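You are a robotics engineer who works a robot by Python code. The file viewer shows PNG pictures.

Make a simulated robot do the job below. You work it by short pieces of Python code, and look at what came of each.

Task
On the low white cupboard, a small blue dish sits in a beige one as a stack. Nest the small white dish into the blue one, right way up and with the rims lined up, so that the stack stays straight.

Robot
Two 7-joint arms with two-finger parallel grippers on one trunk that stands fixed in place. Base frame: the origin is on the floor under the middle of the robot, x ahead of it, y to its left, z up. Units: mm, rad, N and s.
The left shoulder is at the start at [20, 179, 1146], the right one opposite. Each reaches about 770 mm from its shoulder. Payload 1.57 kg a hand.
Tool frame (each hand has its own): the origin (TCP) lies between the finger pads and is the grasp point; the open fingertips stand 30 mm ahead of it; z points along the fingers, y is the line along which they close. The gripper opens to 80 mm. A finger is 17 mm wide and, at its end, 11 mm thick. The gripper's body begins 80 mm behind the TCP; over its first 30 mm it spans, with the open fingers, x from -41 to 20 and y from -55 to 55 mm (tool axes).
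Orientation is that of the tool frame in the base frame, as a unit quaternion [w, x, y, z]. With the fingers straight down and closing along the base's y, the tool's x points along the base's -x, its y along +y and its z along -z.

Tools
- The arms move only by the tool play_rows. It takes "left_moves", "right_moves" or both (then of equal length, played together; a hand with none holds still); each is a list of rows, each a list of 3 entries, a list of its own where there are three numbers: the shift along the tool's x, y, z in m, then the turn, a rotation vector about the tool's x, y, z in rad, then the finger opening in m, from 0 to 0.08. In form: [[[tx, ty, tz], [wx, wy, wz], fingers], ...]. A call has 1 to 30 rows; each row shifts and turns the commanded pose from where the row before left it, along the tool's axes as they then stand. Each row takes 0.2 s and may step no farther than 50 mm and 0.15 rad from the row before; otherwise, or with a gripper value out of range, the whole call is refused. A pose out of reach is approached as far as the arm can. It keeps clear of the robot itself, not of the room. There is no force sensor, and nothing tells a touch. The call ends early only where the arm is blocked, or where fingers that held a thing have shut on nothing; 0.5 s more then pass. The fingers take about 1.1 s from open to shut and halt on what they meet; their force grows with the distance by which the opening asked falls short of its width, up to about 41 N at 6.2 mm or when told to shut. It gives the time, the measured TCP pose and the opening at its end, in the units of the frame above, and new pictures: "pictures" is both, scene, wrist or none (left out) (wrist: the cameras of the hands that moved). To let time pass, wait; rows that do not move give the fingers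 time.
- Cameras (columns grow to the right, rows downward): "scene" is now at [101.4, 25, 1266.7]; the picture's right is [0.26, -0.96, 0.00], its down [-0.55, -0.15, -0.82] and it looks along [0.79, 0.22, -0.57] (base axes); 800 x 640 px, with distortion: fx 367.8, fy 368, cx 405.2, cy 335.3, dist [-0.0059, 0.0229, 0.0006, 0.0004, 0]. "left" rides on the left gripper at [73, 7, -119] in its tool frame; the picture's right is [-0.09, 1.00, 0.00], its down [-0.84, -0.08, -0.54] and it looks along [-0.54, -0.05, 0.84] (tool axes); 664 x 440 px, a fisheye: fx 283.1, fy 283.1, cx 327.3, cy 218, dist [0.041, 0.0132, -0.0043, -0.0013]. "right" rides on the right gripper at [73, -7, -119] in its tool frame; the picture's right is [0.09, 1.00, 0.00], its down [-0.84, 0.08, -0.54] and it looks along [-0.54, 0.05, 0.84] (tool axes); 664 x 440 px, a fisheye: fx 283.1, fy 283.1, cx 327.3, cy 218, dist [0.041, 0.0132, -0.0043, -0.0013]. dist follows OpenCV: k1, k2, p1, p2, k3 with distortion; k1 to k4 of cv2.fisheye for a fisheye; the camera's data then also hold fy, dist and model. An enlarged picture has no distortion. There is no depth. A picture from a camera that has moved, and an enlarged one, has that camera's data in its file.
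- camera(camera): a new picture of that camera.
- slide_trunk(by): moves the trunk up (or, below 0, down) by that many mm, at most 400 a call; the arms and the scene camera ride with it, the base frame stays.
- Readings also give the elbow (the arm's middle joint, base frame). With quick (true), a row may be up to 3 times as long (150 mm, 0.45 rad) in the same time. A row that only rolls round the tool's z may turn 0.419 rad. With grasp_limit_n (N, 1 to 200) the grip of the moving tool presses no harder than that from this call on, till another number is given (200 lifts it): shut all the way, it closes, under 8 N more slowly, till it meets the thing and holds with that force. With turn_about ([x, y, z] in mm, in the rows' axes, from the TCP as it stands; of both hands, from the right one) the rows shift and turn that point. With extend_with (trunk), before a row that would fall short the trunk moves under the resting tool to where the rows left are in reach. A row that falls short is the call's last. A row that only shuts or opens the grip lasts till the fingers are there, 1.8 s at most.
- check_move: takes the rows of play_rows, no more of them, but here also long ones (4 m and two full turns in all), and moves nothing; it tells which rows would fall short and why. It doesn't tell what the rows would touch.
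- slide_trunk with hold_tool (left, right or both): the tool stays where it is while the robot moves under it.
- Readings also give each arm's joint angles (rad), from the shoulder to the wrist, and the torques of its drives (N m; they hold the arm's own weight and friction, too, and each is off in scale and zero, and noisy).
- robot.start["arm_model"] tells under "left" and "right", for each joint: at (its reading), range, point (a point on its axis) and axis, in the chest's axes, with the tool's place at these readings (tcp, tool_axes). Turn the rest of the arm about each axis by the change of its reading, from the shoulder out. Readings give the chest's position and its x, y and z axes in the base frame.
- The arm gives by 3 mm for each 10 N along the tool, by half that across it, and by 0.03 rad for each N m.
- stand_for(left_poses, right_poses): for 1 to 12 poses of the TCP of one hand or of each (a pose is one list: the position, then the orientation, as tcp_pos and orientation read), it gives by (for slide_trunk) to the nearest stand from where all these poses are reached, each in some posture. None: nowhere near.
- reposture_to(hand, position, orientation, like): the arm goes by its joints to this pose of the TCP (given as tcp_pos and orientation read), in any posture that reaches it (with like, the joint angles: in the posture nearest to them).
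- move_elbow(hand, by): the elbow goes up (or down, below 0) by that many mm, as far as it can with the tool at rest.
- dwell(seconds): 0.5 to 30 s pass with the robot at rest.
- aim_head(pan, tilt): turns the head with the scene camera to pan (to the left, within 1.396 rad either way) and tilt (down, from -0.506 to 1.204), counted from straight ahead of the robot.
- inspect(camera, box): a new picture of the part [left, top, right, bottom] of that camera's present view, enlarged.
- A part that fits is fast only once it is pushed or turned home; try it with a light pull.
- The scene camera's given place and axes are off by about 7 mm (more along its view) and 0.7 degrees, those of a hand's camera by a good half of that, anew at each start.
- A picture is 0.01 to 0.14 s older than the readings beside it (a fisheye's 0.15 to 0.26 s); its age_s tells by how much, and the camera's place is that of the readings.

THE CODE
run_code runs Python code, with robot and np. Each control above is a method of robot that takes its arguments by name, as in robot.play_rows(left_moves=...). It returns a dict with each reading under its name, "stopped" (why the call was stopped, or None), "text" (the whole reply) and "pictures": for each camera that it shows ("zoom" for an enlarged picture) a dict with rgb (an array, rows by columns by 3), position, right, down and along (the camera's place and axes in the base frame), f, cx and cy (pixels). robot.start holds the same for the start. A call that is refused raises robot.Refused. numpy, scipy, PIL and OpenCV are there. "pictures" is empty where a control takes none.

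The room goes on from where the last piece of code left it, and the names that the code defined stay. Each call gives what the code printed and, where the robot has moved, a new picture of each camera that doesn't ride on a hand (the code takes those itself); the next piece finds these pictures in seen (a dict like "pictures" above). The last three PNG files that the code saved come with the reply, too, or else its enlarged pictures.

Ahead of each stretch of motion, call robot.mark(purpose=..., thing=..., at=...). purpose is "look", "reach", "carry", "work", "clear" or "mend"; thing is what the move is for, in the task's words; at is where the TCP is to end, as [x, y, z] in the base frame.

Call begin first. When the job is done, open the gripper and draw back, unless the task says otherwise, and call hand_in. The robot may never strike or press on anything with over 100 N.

Request:
begin()

```text
The code runs in /workdir/runs/start0.
time: 0.0
left_tcp_pos: [476.2, 285.8, 1053.6]
left_orientation: [0.001, 0.001, 1.0, 0.001]
left_width: 80.2
left_joint angles: [1.543, 0.791, -1.086, 1.285, 1.41, -2.011, 0.454]
left_joint torques: [11.88, 0.21, 7.29, 1.46, -0.09, -0.04, -0.02]
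left_elbow: [244.8, 369.4, 1154.7]
right_tcp_pos: [440.2, -142.1, 1087.0]
right_orientation: [0.0, 0.0, 1.0, 0.001]
right_width: 80.1
right_joint angles: [1.665, 0.593, -1.189, 1.503, -1.515, 2.011, -2.204]
right_joint torques: [13.93, -0.69, 5.63, 0.24, 0.01, -0.16, 0.18]
right_elbow: [271.1, -318.5, 1181.4]
trunk travel left (down, up): [-200.0, 370.0]
chest position: [0.1, 1.1, 1145.9]
chest axes: [[1.0, 0.0002, 0.0], [-0.0002, 1.0, 0.0], [0.0, 0.0, 1.0]]
head pan, tilt: [0.267, 0.611]
at 0 s; pictures: scene
```

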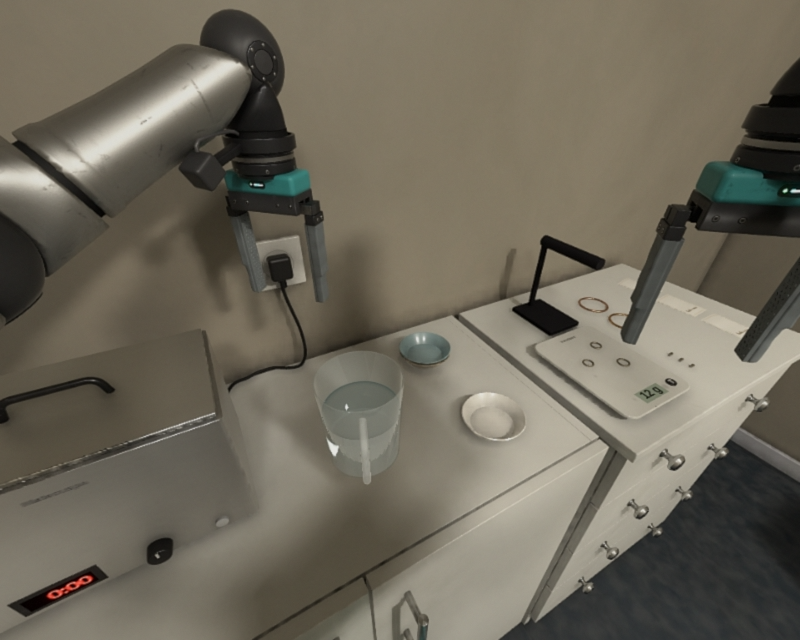

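```python
from PIL import Image
import cv2
print(robot.start.keys())
print(robot.start['arm_model'])
P0=robot.start['pictures']['scene']
print({k:v for k,v in P0.items() if k!='rgb'})
z1=robot.inspect(camera='scene',box=[385,315,465,379])['pictures']['zoom']
z2=robot.inspect(camera='scene',box=[448,380,538,452])['pictures']['zoom']
print({k:v for k,v in z1.items() if k!='rgb'}, z1['rgb'].shape)
Image.fromarray(z1['rgb']).save('z1.png');Image.fromarray(z2['rgb']).save('z2.png')
L0=robot.camera(camera='left')['pictures']['left'];R0=robot.camera(camera='right')['pictures']['right']
Image.fromarray(np.vstack([L0['rgb'],R0['rgb']])).save('w.png')
print({k:v for k,v in L0.items() if k!='rgb'})
print({k:v for k,v in R0.items() if k!='rgb'})
```

```text
dict_keys(['stopped', 'text', 'time', 'left_tcp_pos', 'left_orientation', 'left_width', 'left_joint angles', 'left_joint torques', 'left_elbow', 'right_tcp_pos', 'right_orientation', 'right_width', 'right_joint angles', 'right_joint torques', 'right_elbow', 'trunk travel left (down, up)', 'chest position', 'chest axes', 'head pan, tilt', 'pictures', 'arm_model'])
{'left': {'at': [1.54357, 0.78994, -1.08594, 1.28474, 1.4097, -2.0101, 0.45413], 'range': [[-1.15192, 2.96706], [-0.40143, 2.56563], [-2.56563, 2.56563], [0.03491, 2.51327], [-2.86234, 2.86234], [-2.00713, 2.00713], [-3.00197, 3.00197]], 'point': [[20.0, 113.2, 0.0], [20.0, 179.2, 0.0], [81.5, 241.3, -1.7], [243.1, 368.4, 7.1], [327.0, 358.5, 39.6], [475.7, 286.0, 117.2], [475.7, 286.0, 62.2]], 'axis': [[0.0, -1.0, 0.0], [0.0273, 0.0, 0.9996], [-0.7037, -0.7103, 0.0192], [0.3067, -0.328, -0.8935], [-0.8134, 0.3971, -0.425], [-0.4386, -0.8987, -0.0002], [0.0001, -0.0003, 1.0]], 'slides': [False, False, False, False, False, False, False], 'tcp': [475.7, 286.0, -92.8], 'tool_axes':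 [[-1.0, -0.0002, 0.0001], [-0.0002, 1.0, 0.0003], [-0.0001, 0.0003, -1.0]]}, 'right': {'at': [1.66522, 0.59324, -1.18822, 1.5036, -1.51564, 2.00992, -2.20348], 'range': [[-1.15192, 2.96706], [-0.40143, 2.56563], [-2.56563, 2.56563], [0.03491, 2.51327], [-2.86234, 2.86234], [-2.00713, 2.00713], [-3.00197, 3.00197]], 'point': [[20.0, -113.2, 0.0], [20.0, -179.2, 0.0], [92.1, -228.1, 6.8], [274.0, -320.3, 34.7], [342.4, -274.7, 72.7], [440.3, -141.3, 150.3], [440.3, -141.3, 95.3]], 'axis': [[0.0, -1.0, 0.0], [0.0944, 0.0, -0.9955], [0.8254, -0.5591, 0.0782], [-0.2953, -0.3096, 0.9038], [0.5355, 0.7298, 0.4249], [-0.8063, 0.5915, 0.0001], [-0.0002, -0.0002, -1.0]], 'slides': [False, False, False, False, False, False, False], 'tcp': [440.3, -141.4, -59.7], 'tool_axes': [[-1.0, 0.0002, 0.0002], [0.0002, 1.0, -0.0002], [-0.0002, -0.0002, -1.0]]}}
{'position': array([ 101.4,   25. , 1266.7]), 'right': array([ 0.2637, -0.9646,  0.    ]), 'down': array([-0.5529, -0.1511, -0.8195]), 'along': array([ 0.7904,  0.2161, -0.5731]), 'f': 367.8, 'cx': 405.2, 'cy': 335.3, 'fy': 368.0, 'dist': array([-0.0059,  0.0229,  0.0006,  0.0004,  0.    ]), 'model': 'radial', 'age_s': 0.046}
{'position': array([ 101.4,   25. , 1266.7]), 'right': array([ 0.2637, -0.9646,  0.    ]), 'down': array([-0.5529, -0.1511, -0.8195]), 'along': array([ 0.7904,  0.2161, -0.5731]), 'f': 3679.4, 'cx': 201.7, 'cy': 202.7, 'age_s': 0.046} (640, 800, 3)
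{'position': array([ 401.9,  293.2, 1172.6]), 'right': array([0.0932, 0.9957, 0.001 ]), 'down': array([ 0.8371, -0.079 ,  0.5413]), 'along': array([ 0.539 , -0.0496, -0.8409]), 'f': 283.1, 'cx': 327.3, 'cy': 218.0, 'fy': 283.1, 'dist': array([ 0.041 ,  0.0132, -0.0043, -0.0013]), 'model': 'fisheye', 'age_s': 0.221}
{'position': array([ 365.7, -148.1, 1206. ]), 'right': array([-9.120e-02,  9.959e-01, -2.000e-04]), 'down': array([0.8368, 0.0768, 0.542 ]), 'along': array([ 0.5398,  0.0493, -0.8404]), 'f': 283.1, 'cx': 327.3, 'cy': 218.0, 'fy': 283.1, 'dist': array([ 0.041 ,  0.0132, -0.0043, -0.0013]), 'model': 'fisheye', 'age_s': 0.247}
at 0 s; pictures: z1.png, z2.png, w.png
```

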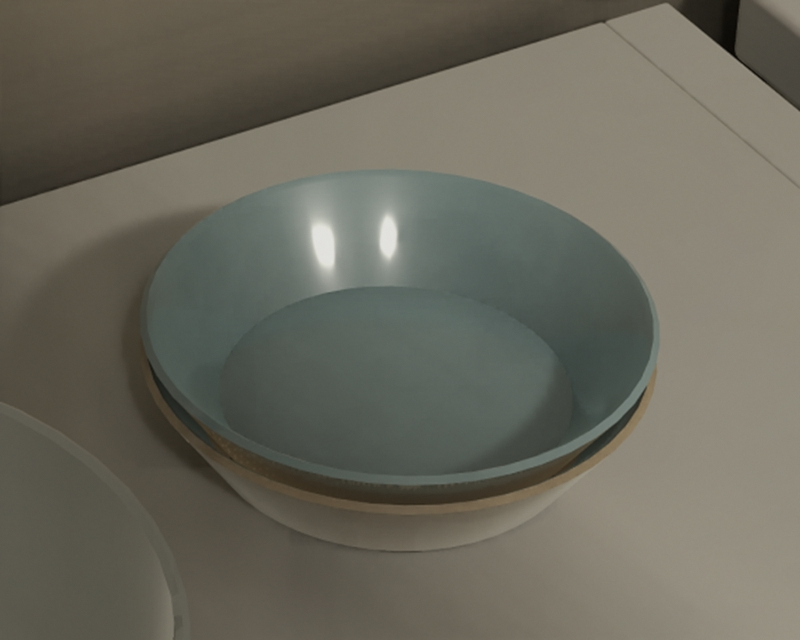

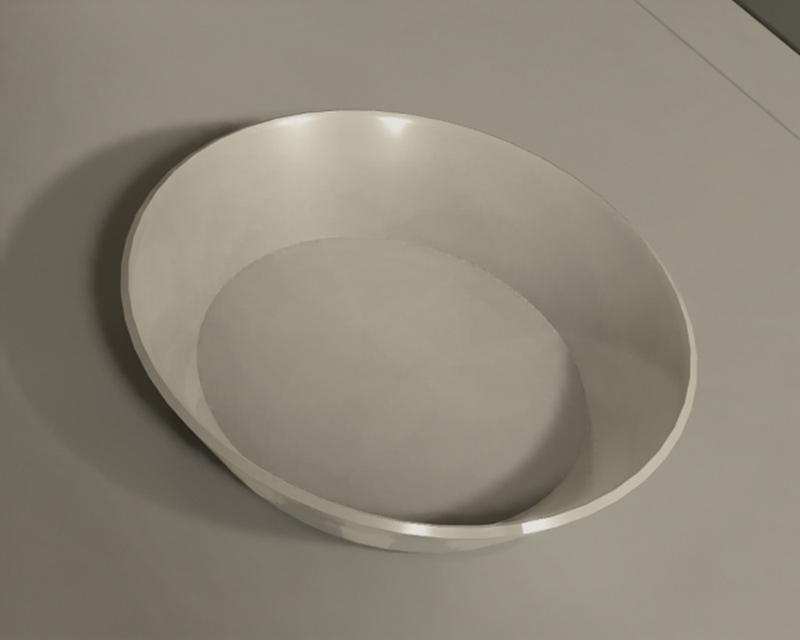

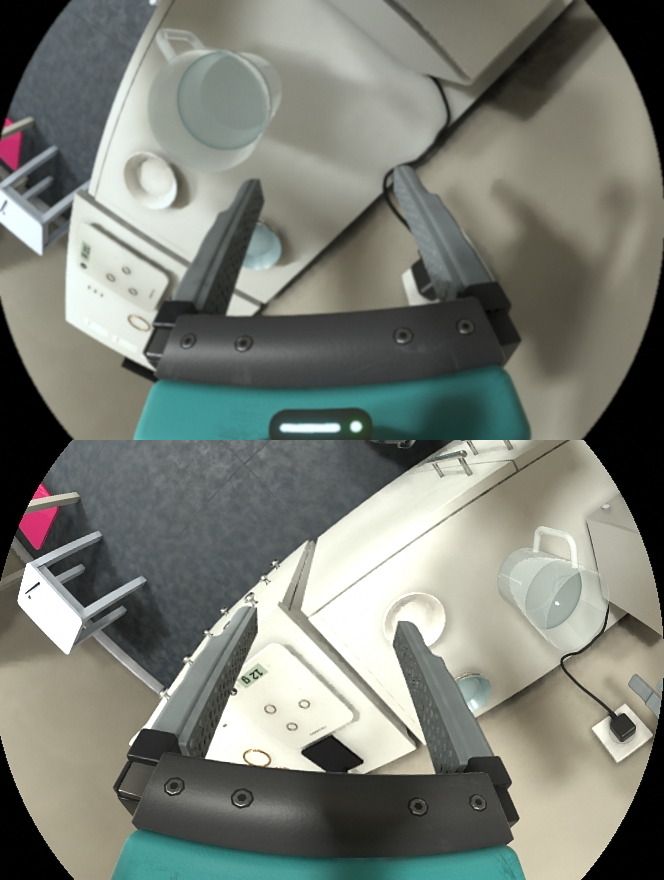

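```python
zl=robot.inspect(camera='left',box=[105,140,205,220])['pictures']['zoom']
zr=robot.inspect(camera='right',box=[365,140,465,220])['pictures']['zoom']
zlb=robot.inspect(camera='left',box=[215,205,315,285])['pictures']['zoom']
for n,z in [('zl',zl),('zr',zr),('zlb',zlb)]:
    Image.fromarray(z['rgb']).save(n+'.png'); print({k:v for k,v in z.items() if k!='rgb'}, z['rgb'].shape)
```

```text
{'position': array([ 401.9,  293.2, 1172.6]), 'right': array([0.0932, 0.9957, 0.001 ]), 'down': array([ 0.8371, -0.079 ,  0.5413]), 'along': array([ 0.539 , -0.0496, -0.8409]), 'f': 1256.3, 'cx': 1238.1, 'cy': 543.7, 'age_s': 0.221} (664, 664, 3)
{'position': array([ 365.7, -148.1, 1206. ]), 'right': array([-9.120e-02,  9.959e-01, -2.000e-04]), 'down': array([0.8368, 0.0768, 0.542 ]), 'along': array([ 0.5398,  0.0493, -0.8404]), 'f': 1655.0, 'cx': -222.0, 'cy': 576.6, 'age_s': 0.247} (664, 664, 3)
{'position': array([ 401.9,  293.2, 1172.6]), 'right': array([0.0932, 0.9957, 0.001 ]), 'down': array([ 0.8371, -0.079 ,  0.5413]), 'along': array([ 0.539 , -0.0496, -0.8409]), 'f': 1748.5, 'cx': 739.7, 'cy': 153.3, 'age_s': 0.221} (664, 664, 3)
at 0 s; pictures: zl.png, zr.png, zlb.png
```

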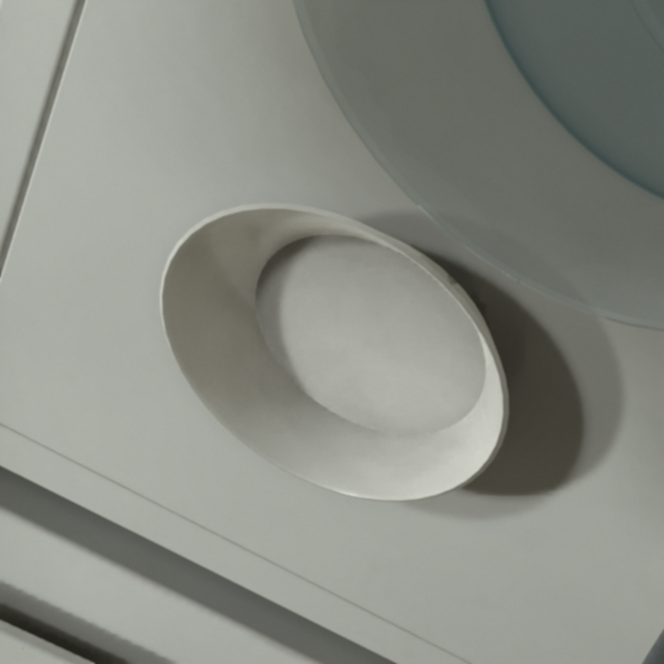

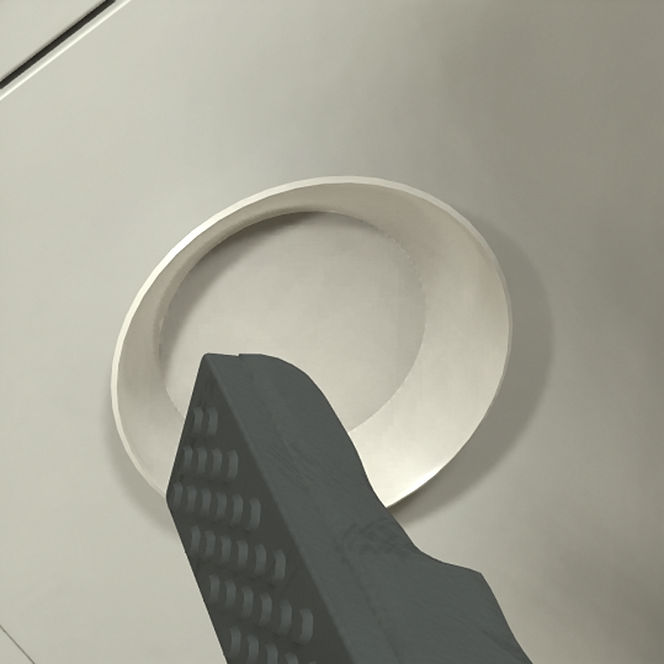

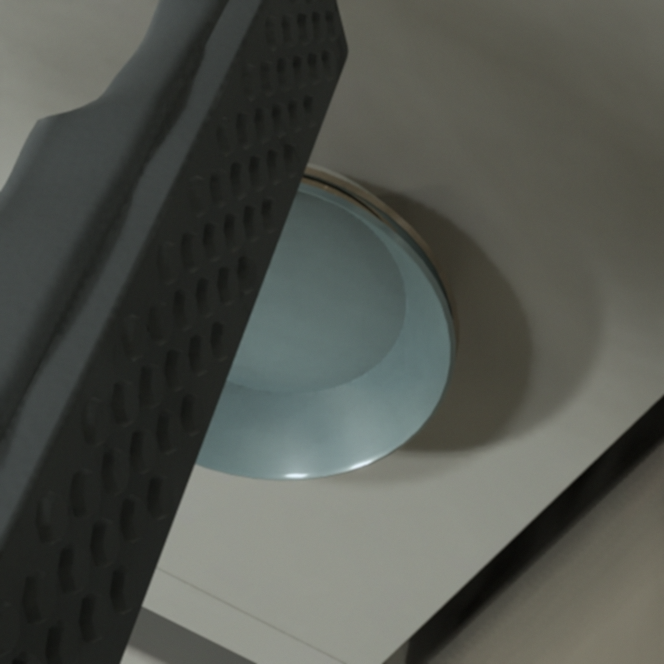

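```python
from scipy.optimize import least_squares
from scipy.spatial.transform import Rotation as Rot
def ray(p,uv):
    uv=np.atleast_2d(np.array(uv,float))
    if p.get('model')=='fisheye':
        K=np.array([[p['f'],0,p['cx']],[0,p['fy'],p['cy']],[0,0,1.]])
        n=cv2.fisheye.undistortPoints(uv[None],K,np.array(p['dist']))[0]
    elif p.get('model')=='radial':
        K=np.array([[p['f'],0,p['cx']],[0,p['fy'],p['cy']],[0,0,1.]])
        n=cv2.undistortPoints(uv[:,None],K,np.array(p['dist']))[:,0]
    else: n=(uv-[p['cx'],p['cy']])/p['f']
    d=n[:,:1]*p['right']+n[:,1:]*p['down']+p['along']
    return d/np.linalg.norm(d,axis=1,keepdims=True)
def proj(p,X):
    X=np.atleast_2d(X)-p['position']
    c=np.stack([X@p['right'],X@p['down'],X@p['along']],1)
    if p.get('model') in('fisheye','radial'):
        K=np.array([[p['f'],0,p['cx']],[0,p['fy'],p['cy']],[0,0,1.]])
        if p['model']=='fisheye': return cv2.fisheye.projectPoints(c[None],np.zeros(3),np.zeros(3),K,np.array(p['dist']))[0][0]
        return cv2.projectPoints(c,np.zeros(3),np.zeros(3),K,np.array(p['dist']))[0][:,0]
    return c[:,:2]/c[:,2:]*p['f']+[p['cx'],p['cy']]
def onz(p,uv,z):
    d=ray(p,uv); return p['position']+d*((z-p['position'][2])/d[:,2:])
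def circ(c,r,n=120):
    t=np.linspace(0,2*np.pi,n); return np.array(c)+r*np.stack([np.cos(t),np.sin(t),0*t],1)
def fitz(p,uv,z):
    X=onz(p,uv,z)[:,:2]
    s=least_squares(lambda a:np.linalg.norm(X-a[:2],axis=1)-a[2],[*X.mean(0),40]); return s.x,np.std(s.fun)
def fit(obs,x0):
    def f(a): return np.concatenate([np.linalg.norm(onz(p,uv,a[2])[:,:2]-a[:2],axis=1)-a[3] for p,uv in obs])
    s=least_squares(f,x0); return s.x,np.std(s.fun)
w_s=[(121,285),(135,222),(175,167),(240,128),(350,109),(450,123),(550,164),(620,215),(680,292),(697,360),(685,420),(650,475),(590,515),(520,534),(440,538),(350,524),(270,490),(200,438),(145,366)]
w_l=[(160,298),(170,255),(205,219),(265,203),(340,214),(410,245),(470,299),(500,355),(510,408),(500,450),(465,485),(395,501),(320,487),(250,449),(195,392),(170,345)]
w_r=[(111,390),(120,333),(150,275),(200,225),(270,188),(345,176),(420,188),(475,225),(505,275),(512,320),(500,382),(465,447),(420,490),(395,505),(160,494),(125,449)]
print('white all',fit([(z2,w_s),(zl,w_l),(zr,w_r)],[480,0,850,40]))
print('s l',fit([(z2,w_s),(zl,w_l)],[480,0,850,40]))
print('s r',fit([(z2,w_s),(zr,w_r)],[480,0,850,40]))
print('l r',fit([(zl,w_l),(zr,w_r)],[480,0,850,40]))
b_s=[(141,320),(155,268),(200,221),(280,184),(385,169),(480,179),(570,214),(630,262),(659,330),(648,385),(605,435),(530,470),(410,485),(300,470),(215,430),(160,375)]
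b_l=[(305,180),(350,197),(400,237),(435,285),(453,340),(448,385),(420,430),(370,463),(295,479),(240,476),(200,464)]
print('blue',fit([(z1,b_s),(zlb,b_l)],[600,100,850,40]))
```

```text
white all (array([538.342491  ,   1.89846652, 819.00778569,  50.98336279]), np.float64(3.20404818101401))
s l (array([542.60196437,  -2.07715725, 813.30621661,  51.59754674]), np.float64(2.6827574961746663))
s r (array([531.13827316,  -1.12579924, 829.26587488,  49.99859361]), np.float64(2.058430389610096))
l r (array([537.32952999,   4.97047317, 819.05306078,  50.27808684]), np.float64(0.6252249105470767))
blue (array([661.5638223 , 142.69247081, 837.06603064,  51.14713045]), np.float64(4.875311088255717))
at 0 s; pictures: none, as the robot has not moved
```

```python
for z in (815,819,825):
    print(z,'s',fitz(z2,w_s,z),'l',fitz(zl,w_l,z),'r',fitz(zr,w_r,z))
for z in (820,826,835):
    print(z,'s',fitz(z1,b_s,z),'l',fitz(zlb,b_l,z))
wf_s=[(197,350),(212,295),(260,255),(345,237),(430,247),(500,281),(555,331),(585,395),(583,450),(555,492),(205,400)]
wf_l=[(256,300),(268,261),(325,235),(485,365),(472,408),(440,430),(400,435),(340,417),(285,371)]
wf_r=[(160,345),(175,285),(235,228),(310,211),(370,225),(412,265),(426,315),(412,368),(375,415)]
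for z in (790,794,798,802):
    print(z,'s',fitz(z2,wf_s,z),'l',fitz(zl,wf_l,z),'r',fitz(zr,wf_r,z))
bf_s=[(222,390),(240,338),(300,300),(385,286),(470,297),(540,338),(571,400),(567,430)]
bb_s=[(250,505),(290,530),(350,546),(410,551),(470,544),(530,522),(555,502)]
br_s=[(145,375),(170,425),(225,470),(300,501),(400,515),(490,506),(570,478),(630,432),(655,380)]
for z in (786,790,794,798,802,806,810,815,819,823):
    print(z,'bluefloor',fitz(z1,bf_s,z)[0].round(1),'beige base',fitz(z1,bb_s,z)[0].round(1),'beige rim',fitz(z1,br_s,z)[0].round(1))
```

```text
815 s (array([543.58071792,  -3.92815322,  52.10213163]), np.float64(0.37585307782761607)) l (array([538.49636608,   1.6861906 ,  50.40164856]), np.float64(0.410430354857613)) r (array([539.69769103,   6.53654093,  51.32493898]), np.float64(0.24022550074278434))
819 s (array([539.6650153 ,  -3.67198186,  51.64074459]), np.float64(0.3725247353186121)) l (array([536.96844253,   4.94697142,  49.83787173]), np.float64(0.4058394112909661)) r (array([537.9176635 ,   4.95458143,  50.79987567]), np.float64(0.23776795086307037))
825 s (array([533.79146138,  -3.28772478,  50.94866403]), np.float64(0.36753222155514853)) l (array([534.67655719,   9.83814271,  48.99220649]), np.float64(0.3989529959410035)) r (array([535.24762221,   2.58164217,  50.0122807 ]), np.float64(0.23408162604348828))
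820 s (array([688.66167054, 143.76312904,  52.89752895]), np.float64(0.5309914764063167)) l (array([670.8705848 , 143.5558277 ,  50.69131065]), np.float64(0.406704297622881))
826 s (array([680.7736696 , 142.16792247,  52.18701815]), np.float64(0.5238592873343618)) l (array([666.2936605 , 146.10224016,  49.82872454]), np.float64(0.3997836345890324))
835 s (array([668.94166818, 139.77511262,  51.12125195]), np.float64(0.5131610037264493)) l (array([659.42827405, 149.92185885,  48.53484537]), np.float64(0.3894026400382567))
790 s (array([549.72091972,  -4.01355129,  36.64863407]), np.float64(0.382374050102199)) l (array([541.36358296,  -4.48680559,  35.15555298]), np.float64(0.18763777868390163)) r (array([542.66845067,   8.69875159,  36.29477943]), np.float64(0.5155615827504489))
794 s (array([545.95904919,  -3.77009794,  36.34111459]), np.float64(0.3791655411858821)) l (array([539.90552147,  -1.37455468,  34.78800929]), np.float64(0.18567606641331677)) r (array([540.96683096,   7.19107127,  35.94579117]), np.float64(0.5106042598393812))
798 s (array([542.19717867,  -3.52664462,  36.03359511]), np.float64(0.3759570322695677)) l (array([538.44745994,   1.7376964 ,  34.42046564]), np.float64(0.18371435414267334)) r (array([539.26521123,   5.68339099,  35.5968029 ]), np.float64(0.5056469369283217))
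802 s (array([538.43530815,  -3.28319128,  35.72607563]), np.float64(0.37274852335325304)) l (array([536.98939844,   4.84994734,  34.05292195]), np.float64(0.18175264187206824)) r (array([537.56359152,   4.17571068,  35.24781464]), np.float64(0.5006896140172674))
786 bluefloor [708.4 148.2  37.3] beige base [696.  145.5  40.2] beige rim [722.  150.9  55.3]
790 bluefloor [703.3 147.2  37. ] beige base [691.1 144.5  39.9] beige rim [716.8 149.9  54.8]
794 bluefloor [698.3 146.2  36.7] beige base [686.1 143.5  39.5] beige rim [711.7 148.8  54.3]
798 bluefloor [693.2 145.1  36.4] beige base [681.2 142.5  39.2] beige rim [706.5 147.8  53.9]
802 bluefloor [688.2 144.1  36.1] beige base [676.2 141.5  38.9] beige rim [701.3 146.7  53.4]
806 bluefloor [683.1 143.1  35.8] beige base [671.3 140.5  38.5] beige rim [696.2 145.7  53. ]
810 bluefloor [678.1 142.1  35.5] beige base [666.3 139.4  38.2] beige rim [691.  144.6  52.5]
815 bluefloor [671.8 140.8  35.1] beige base [660.2 138.2  37.8] beige rim [684.6 143.3  51.9]
819 bluefloor [666.7 139.7  34.8] beige base [655.2 137.2  37.4] beige rim [679.4 142.3  51.5]
823 bluefloor [661.7 138.7  34.5] beige base [650.3 136.2  37.1] beige rim [674.2 141.2  51. ]
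at 0 s; pictures: none, as the robot has not moved
```

```python
def tri(obs):
    A=np.zeros((3,3));b=np.zeros(3)
    for p,uv in obs:
        d=ray(p,uv)[0];M=np.eye(3)-np.outer(d,d);A+=M;b+=M@p['position']
    return np.linalg.solve(A,b)
jr_s=[(314,385),(325,362),(358,350),(390,357),(403,378),(390,403),(355,413),(325,405)]
jr_l=[(148,105),(165,68),(205,49),(250,55),(282,95),(265,145),(215,171),(168,152)]
print('jug rim',fit([(P0,jr_s),(L0,jr_l)],[480,190,920,60]))
print('jug base',onz(P0,[(363,450),(365,478)],797))
print('cupboard back edge',onz(P0,[(240,383),(452,316)],797),'front',onz(P0,[(607,445),(365,577)],797))
print('stand base',tri([(P0,(545,316)),(R0,(333,755-440))]))
print('stand base corners',onz(P0,[(513,308),(537,299),(578,322),(552,335)],810))
print('scale',tri([(P0,(651,392)),(R0,(252,677-440))]))
a=robot.inspect(camera='scene',box=[215,190,345,310])['pictures']['zoom'];Image.fromarray(a['rgb']).save('a.png')
b=robot.inspect(camera='scene',box=[600,190,800,370])['pictures']['zoom'];Image.fromarray(b['rgb']).save('b.png')
zrb=robot.inspect(camera='right',box=[435,215,515,290])['pictures']['zoom'];Image.fromarray(zrb['rgb']).save('c.png')
```

```text
jug rim (array([439.41490102, 185.85694404, 937.14478449,  60.34611173]), np.float64(4.401323282373323))
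jug base [[434.65410399 183.59203696 797.        ]
 [389.94090988 163.68261652 797.        ]]
cupboard back edge [[516.47662588 460.66681191 797.        ]
 [857.16027725 114.74522942 797.        ]] front [[ 544.45432633 -180.24425775  797.        ]
 [ 270.5000134   119.16427535  797.        ]]
stand base [844.41328679 -91.37998501 836.52465367]
stand base corners [[ 911.60531149  -24.41084436  810.        ]
 [ 973.17404172  -81.39505221  810.        ]
 [ 886.66624596 -169.53401907  810.        ]
 [ 816.46127382 -109.62517378  810.        ]]
scale [ 650.73272118 -251.04850854  833.97203749]
at 0 s; pictures: a.png, b.png, c.png
```

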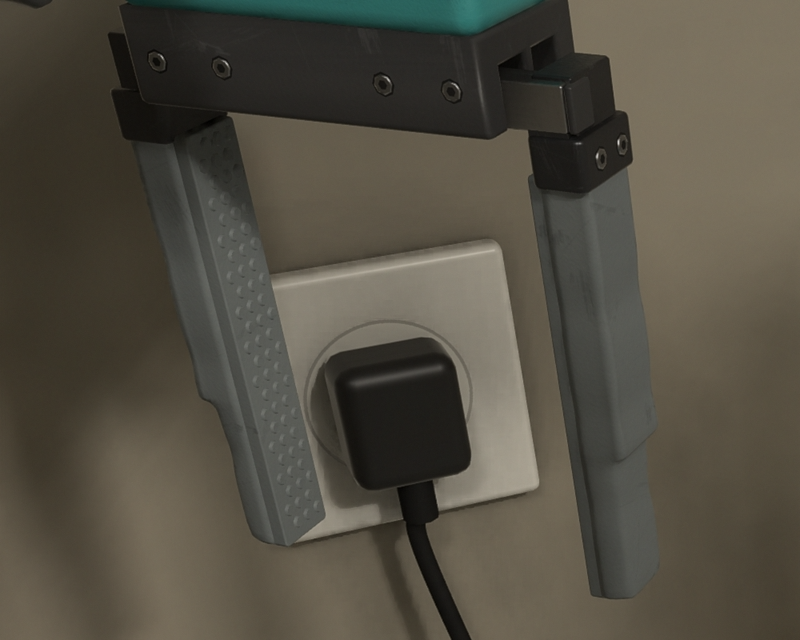

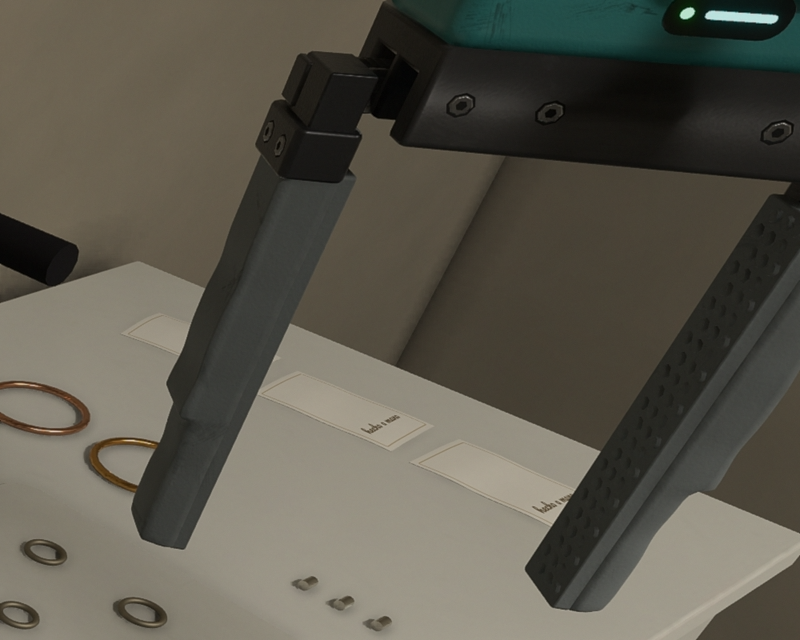

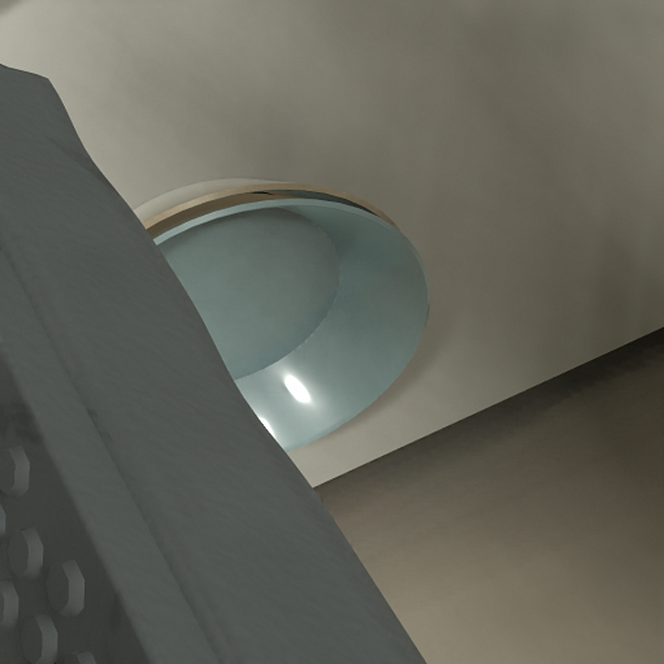

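```python
b_r=[(157,238),(200,211),(265,197),(330,201),(385,222),(418,258),(429,300),(420,345),(385,395),(340,432),(295,452)]
print('blue l r',fit([(zrb,b_r),(zlb,b_l)],[660,140,826,50]))
def q2R(q): return Rot.from_quat([q[1],q[2],q[3],q[0]]).as_matrix()
def R2q(R): q=Rot.from_matrix(R).as_quat(); return [q[3],q[0],q[1],q[2]]
def toolR(phi,al):
    u=np.array([np.cos(phi),np.sin(phi),0]);Z=np.array([0,0,1.])
    z=-np.sin(al)*u-np.cos(al)*Z;y=-np.cos(al)*u+np.sin(al)*Z
    return np.stack([np.cross(y,z),y,z],1),u
def rows_from(p,R,path):
    out=[]
    for p1,R1,g in path:
        out.append([(R.T@(p1-p)/1000).tolist(),Rot.from_matrix(R.T@R1).as_rotvec().tolist(),float(g)]);p,R=p1,R1
    return out
def slerp(Ra,Rb,s): return Ra@Rot.from_rotvec(s*Rot.from_matrix(Ra.T@Rb).as_rotvec()).as_matrix()
ease=lambda s:s*s*(3-2*s)
def bez(P,s):
    P=[np.array(x,float) for x in P]
    while len(P)>1:P=[a*(1-s)+b*s for a,b in zip(P,P[1:])]
    return P[0]
p0=np.array(robot.start['right_tcp_pos']);Rr0=q2R(robot.start['right_orientation'])
W=np.array([537.4,5,819.]);B=np.array([667,146,826.])
for ph in (-90,-105,-120):
    Rg,u=toolR(np.radians(ph),np.radians(38))
    g=W+49*u-21*Rg[:,2]; pre=g-45*Rg[:,2]; pl=g+B-W+[0,0,12]
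    r=robot.check_move(right_moves=rows_from(p0,Rr0,[(pre,Rg,.016),(g,Rg,.016),(g+[0,0,60],Rg,.016),(pl+[0,0,40],Rg,.016),(pl,Rg,.016)]))
    print(ph,g.round(),r['text'])
```

```text
blue l r (array([666.3791068 , 148.94284985, 829.66263716,  48.4650395 ]), np.float64(2.3896723874986385))
-90 [537. -57. 836.] right hand would fall short: row 4, 5 (row 4: joint 7 at its end (1 is at the shoulder); short by 134.0 mm and 0.0 rad; no clear posture reaches the last pose from here; with extend_with the robot looks for a place from which the rows are in reach)
-105 [521. -55. 836.] right hand would fall short: row 4, 5 (row 4: the arm is stretched; short by 73.0 mm and 0.0 rad; no clear posture reaches the last pose from here; with extend_with the robot looks for a place from which the rows are in reach)
-120 [506. -49. 836.] right hand would fall short: row 4, 5 (row 4: the arm is stretched; short by 22.0 mm and 0.0 rad; no clear posture reaches the last pose from here; with extend_with the robot looks for a place from which the rows are in reach)
at 0 s; pictures: scene
```

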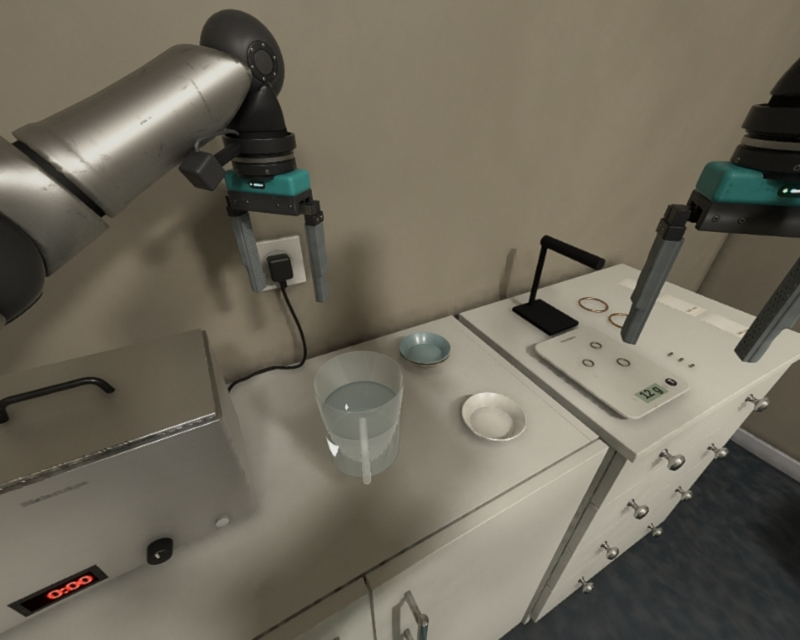

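```python
pl0=np.array(robot.start['left_tcp_pos']);Rl0=q2R(robot.start['left_orientation'])
F=np.diag([-1,-1,1.])
def plan(ph1,ph2,flip):
    R1,u1=toolR(np.radians(ph1),np.radians(38));R2,u2=toolR(np.radians(ph2),np.radians(38))
    if flip:R1=R1@F;R2=R2@F
    g=W+49*u1-21*R1[:,2];pl=B+49*u2-21*R2[:,2]+[0,0,12]
    return [(g-45*R1[:,2],R1,.016),(g,R1,.016),(g+[0,0,50],R1,.016),(pl+[0,0,35],R2,.016),(pl,R2,.016)]
for ph in (-130,-135,-140,-145):
    print('right',ph,robot.check_move(right_moves=rows_from(p0,Rr0,plan(-120,ph,False)))['text'])
for ph in (-135,-140,-145,-150):
    print('left',ph,robot.check_move(left_moves=rows_from(pl0,Rl0,plan(-170,ph,True)))['text'])
jl=robot.inspect(camera='left',box=[135,20,300,185])['pictures']['zoom'];Image.fromarray(jl['rgb']).save('a.png')
js=robot.inspect(camera='scene',box=[280,340,460,490])['pictures']['zoom'];Image.fromarray(js['rgb']).save('b.png')
cs=robot.inspect(camera='scene',box=[160,100,340,240])['pictures']['zoom'];Image.fromarray(cs['rgb']).save('c.png')
```

```text
right -130 right hand would fall short: row 5 (row 5: the arm is stretched; short by 22.0 mm and 0.0 rad; the last pose is in reach with the trunk moved by -50.0 mm; with extend_with the robot looks for a place from which the rows are in reach)
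right -135 every row is in reach
right -140 every row is in reach
right -145 every row is in reach
left -135 every row is in reach
left -140 every row is in reach
left -145 every row is in reach
left -150 every row is in reach
at 0 s; pictures: scene, a.png, b.png, c.png
```

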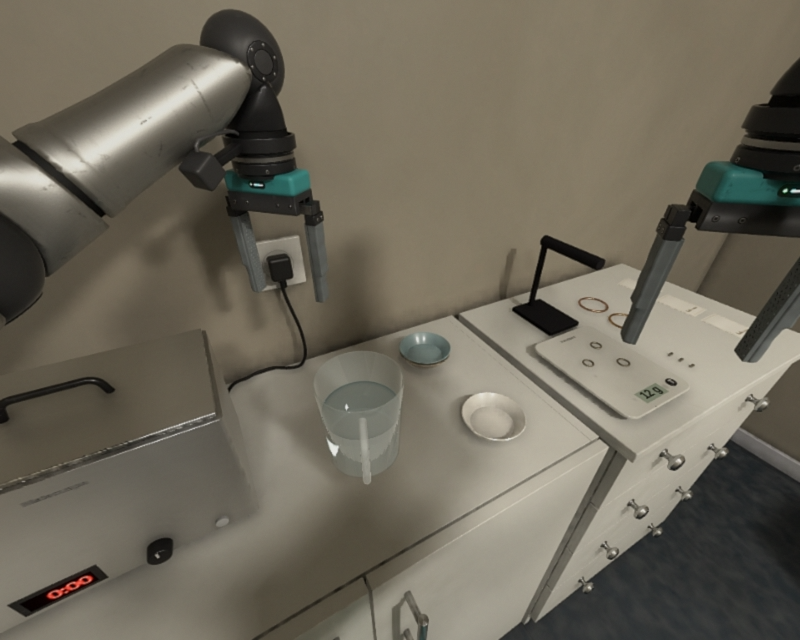

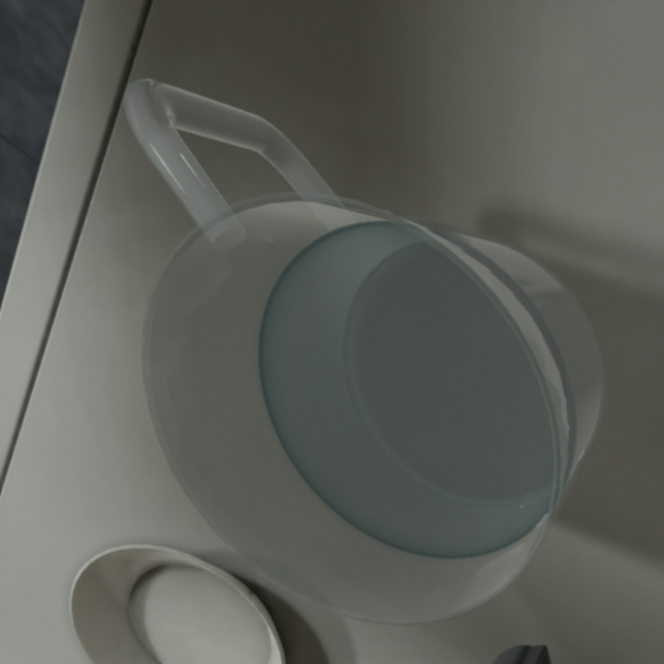

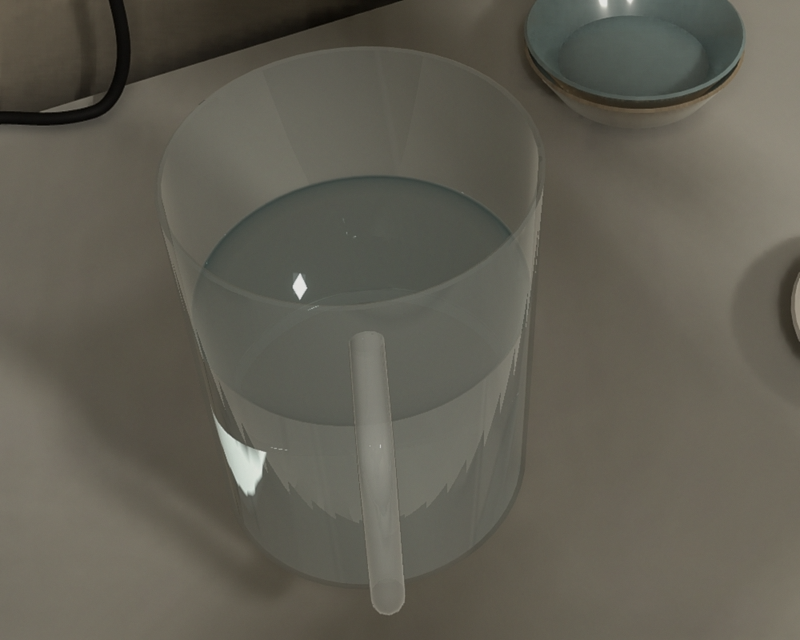

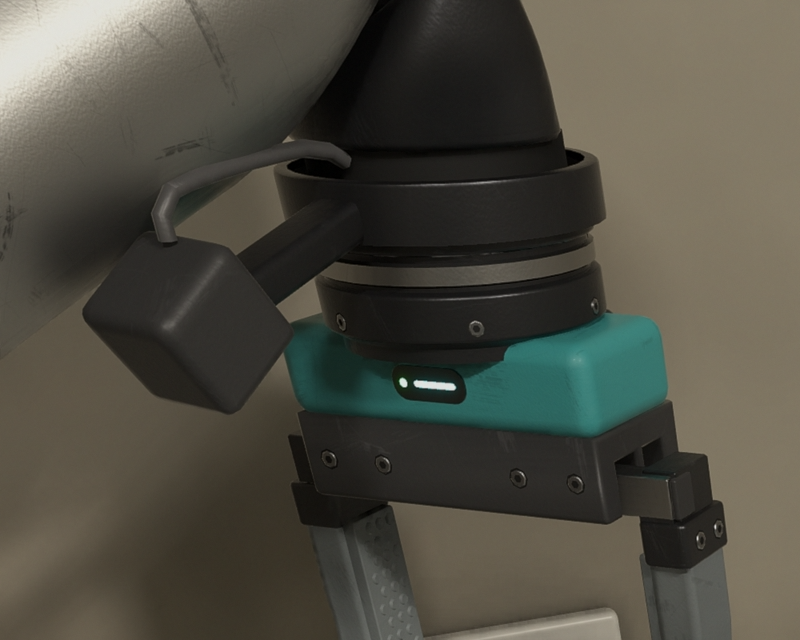

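```python
j_l=[(141,360),(155,290),(200,228),(290,193),(390,212),(470,258),(540,340),(565,430),(555,515),(510,588),(420,624),(320,607),(230,545),(165,450)]
j_s=[(158,190),(175,133),(240,76),(360,46),(460,62),(520,105),(546,165),(520,232),(450,283),(340,309),(240,295),(180,252)]
J,e=fit([(jl,j_l),(js,j_s)],[440,186,937,60]);print(J,e)
R2,u2=toolR(np.radians(-138),np.radians(38));t=B+49*u2-21*R2[:,2]+[0,0,12]
cc=t+R2@[81,-8,-132];print(cc,np.linalg.norm(cc[:2]-J[:2])-J[3])
Rg,u=toolR(np.radians(-120),np.radians(38))
g=W+49*u-21*Rg[:,2];pre=g-40*Rg[:,2]
N=12
path=[]
for i in range(1,N+1):
    s=ease(i/N)
    path.append((bez([p0,pre-70*Rg[:,2],pre],s),slerp(Rr0,Rg,s),0.08+(0.015-0.08)*min(1,i/(N-2))))
rows=rows_from(p0,Rr0,path)
print(max(np.linalg.norm(r[0]) for r in rows),max(np.linalg.norm(r[1]) for r in rows))
print(robot.check_move(right_moves=rows)['text'])
```

```text
[437.41776194 182.86108173 939.6789155   58.54678548] 2.4892948319963626
[501.70005266 106.15950999 953.6403535 ] 41.52990515266093
0.03221955170004043 0.10370787530310338
every row is in reach
at 0 s; pictures: scene
```

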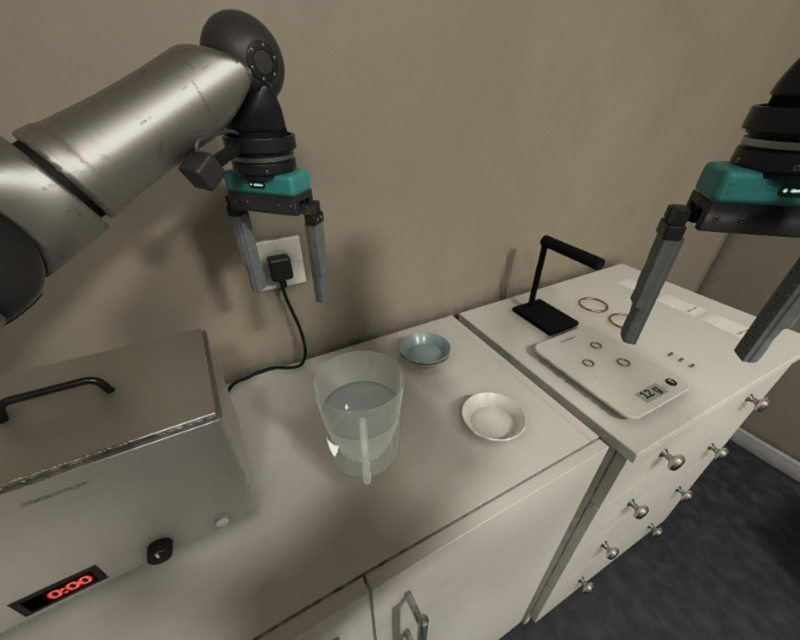

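```python
robot.mark(purpose='reach',thing='small white dish',at=g.round(1).tolist())
r=robot.play_rows(right_moves=rows,pictures='wrist');print(r['text'])
cp,cR=pre.copy(),Rg.copy()
R1=r['pictures']['right'];Image.fromarray(R1['rgb']).resize((1328,880)).save('a.png')
print(pre,R2q(Rg))
```

```text
time: 2.7
left_tcp_pos: [476.2, 285.8, 1053.6]
left_orientation: [0.001, 0.001, 1.0, 0.001]
left_width: 80.2
left_joint angles: [1.543, 0.791, -1.086, 1.286, 1.41, -2.009, 0.454]
left_joint torques: [12.19, 0.6, 7.0, 1.3, -0.03, -0.03, -0.04]
left_elbow: [242.5, 370.7, 1156.9]
right_tcp_pos: [494.4, -69.7, 866.4]
right_orientation: [0.086, 0.243, 0.914, 0.312]
right_width: 14.7
right_joint angles: [1.122, 0.768, -1.321, 1.632, -1.723, 0.88, -1.854]
right_joint torques: [13.16, 1.76, 6.63, 1.77, 0.04, -0.72, 0.18]
right_elbow: [228.3, -360.0, 1053.6]
right joints allow a turn about the tool's z of: [4.887, -1.047]
trunk travel left (down, up): [-200.0, 370.0]
chest position: [0.1, 1.1, 1146.3]
chest axes: [[1.0, 0.0, 0.0], [0.0, 1.0, 0.0], [0.0, 0.0, 1.0]]
head pan, tilt: [0.267, 0.611]
[494.122325   -69.95913193 867.06865597] [np.float64(0.08426323885239127), np.float64(0.24471821486331066), np.float64(0.913300811407433), np.float64(0.3144746886074361)]
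at 3 s; pictures: scene, a.png
```

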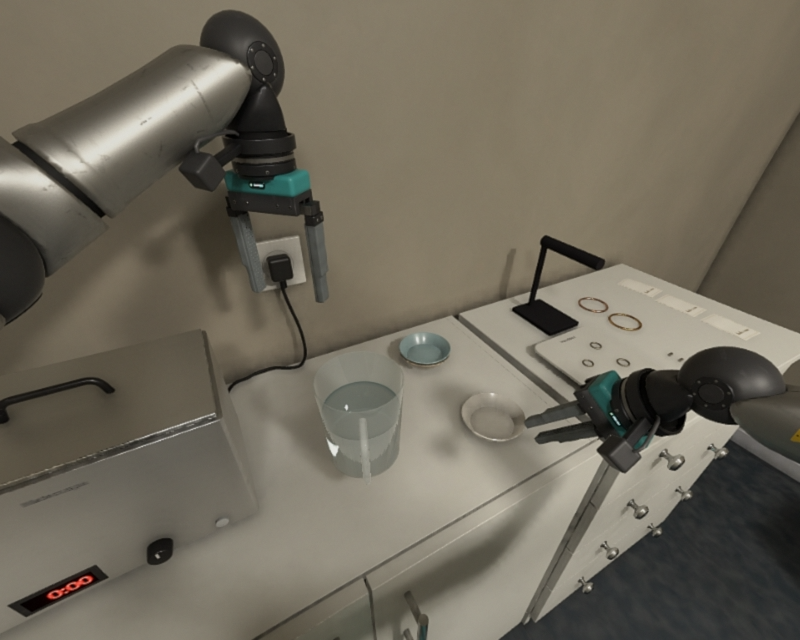

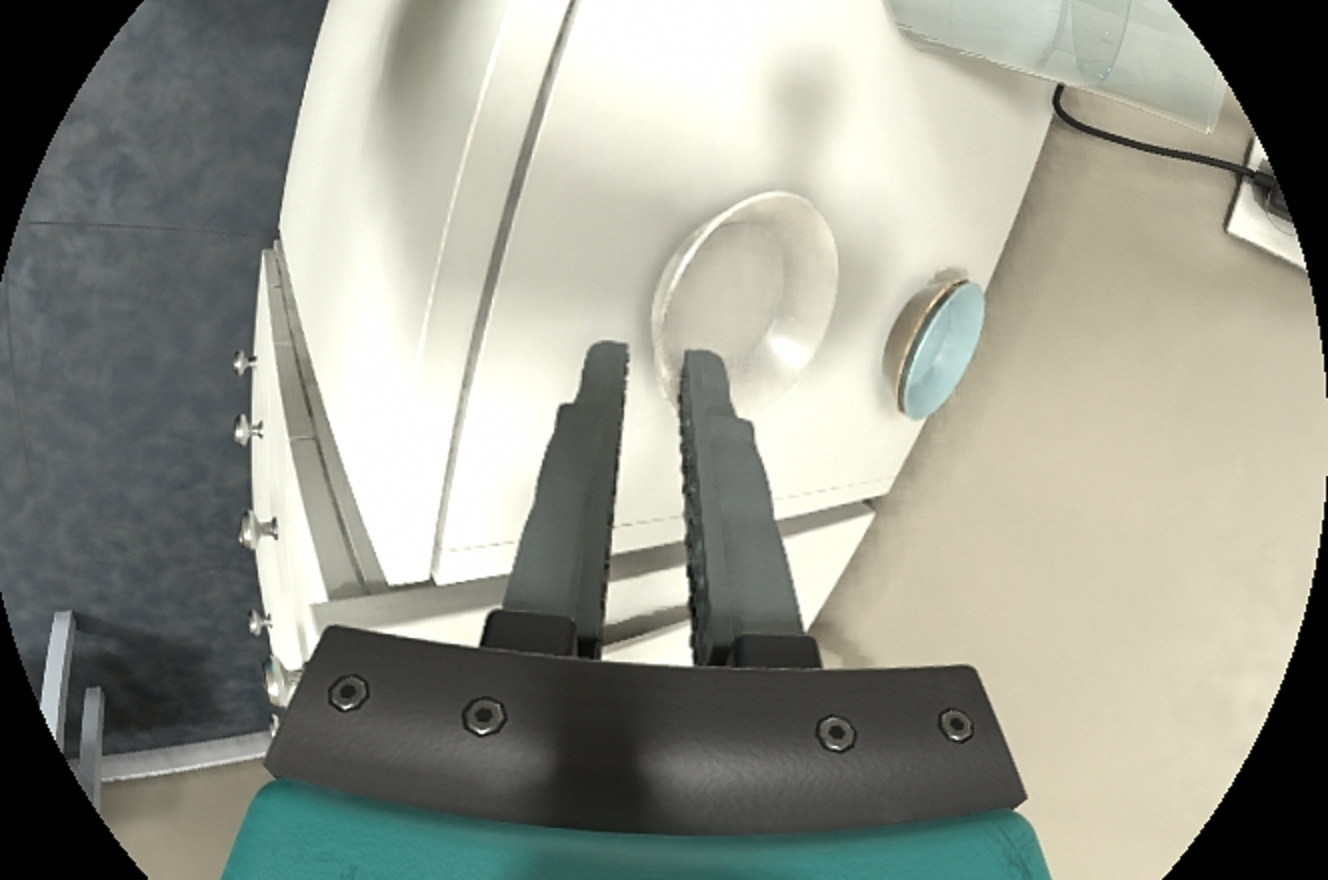

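```python
def zoom(cam,box,name):
    z=robot.inspect(camera=cam,box=box)['pictures']['zoom'];Image.fromarray(z['rgb']).save(name+'.png');return z
r2w=zoom('right',[285,80,430,225],'a')
r2b=zoom('right',[425,130,510,215],'b')
s2w=zoom('scene',[455,370,575,466],'c')
T1=np.array(r['right_tcp_pos']);TR1=q2R(r['right_orientation'])
tips=np.array([[x,y,30] for y in(-7.35,7.35) for x in(8.5,-8.5)])
print(proj(r2w,T1+tips@TR1.T));print(proj(s2w,T1+tips@TR1.T))
```

```text
[[150.53448392 439.99819868]
 [141.96513839 548.41901517]
 [256.58910999 449.00994182]
 [242.33929048 556.47027567]]
[[488.39561924 437.7589163 ]
 [527.70205619 394.77231382]
 [448.66634517 380.96389234]
 [488.56683203 339.10824576]]
at 3 s; pictures: a.png, b.png, c.png
```

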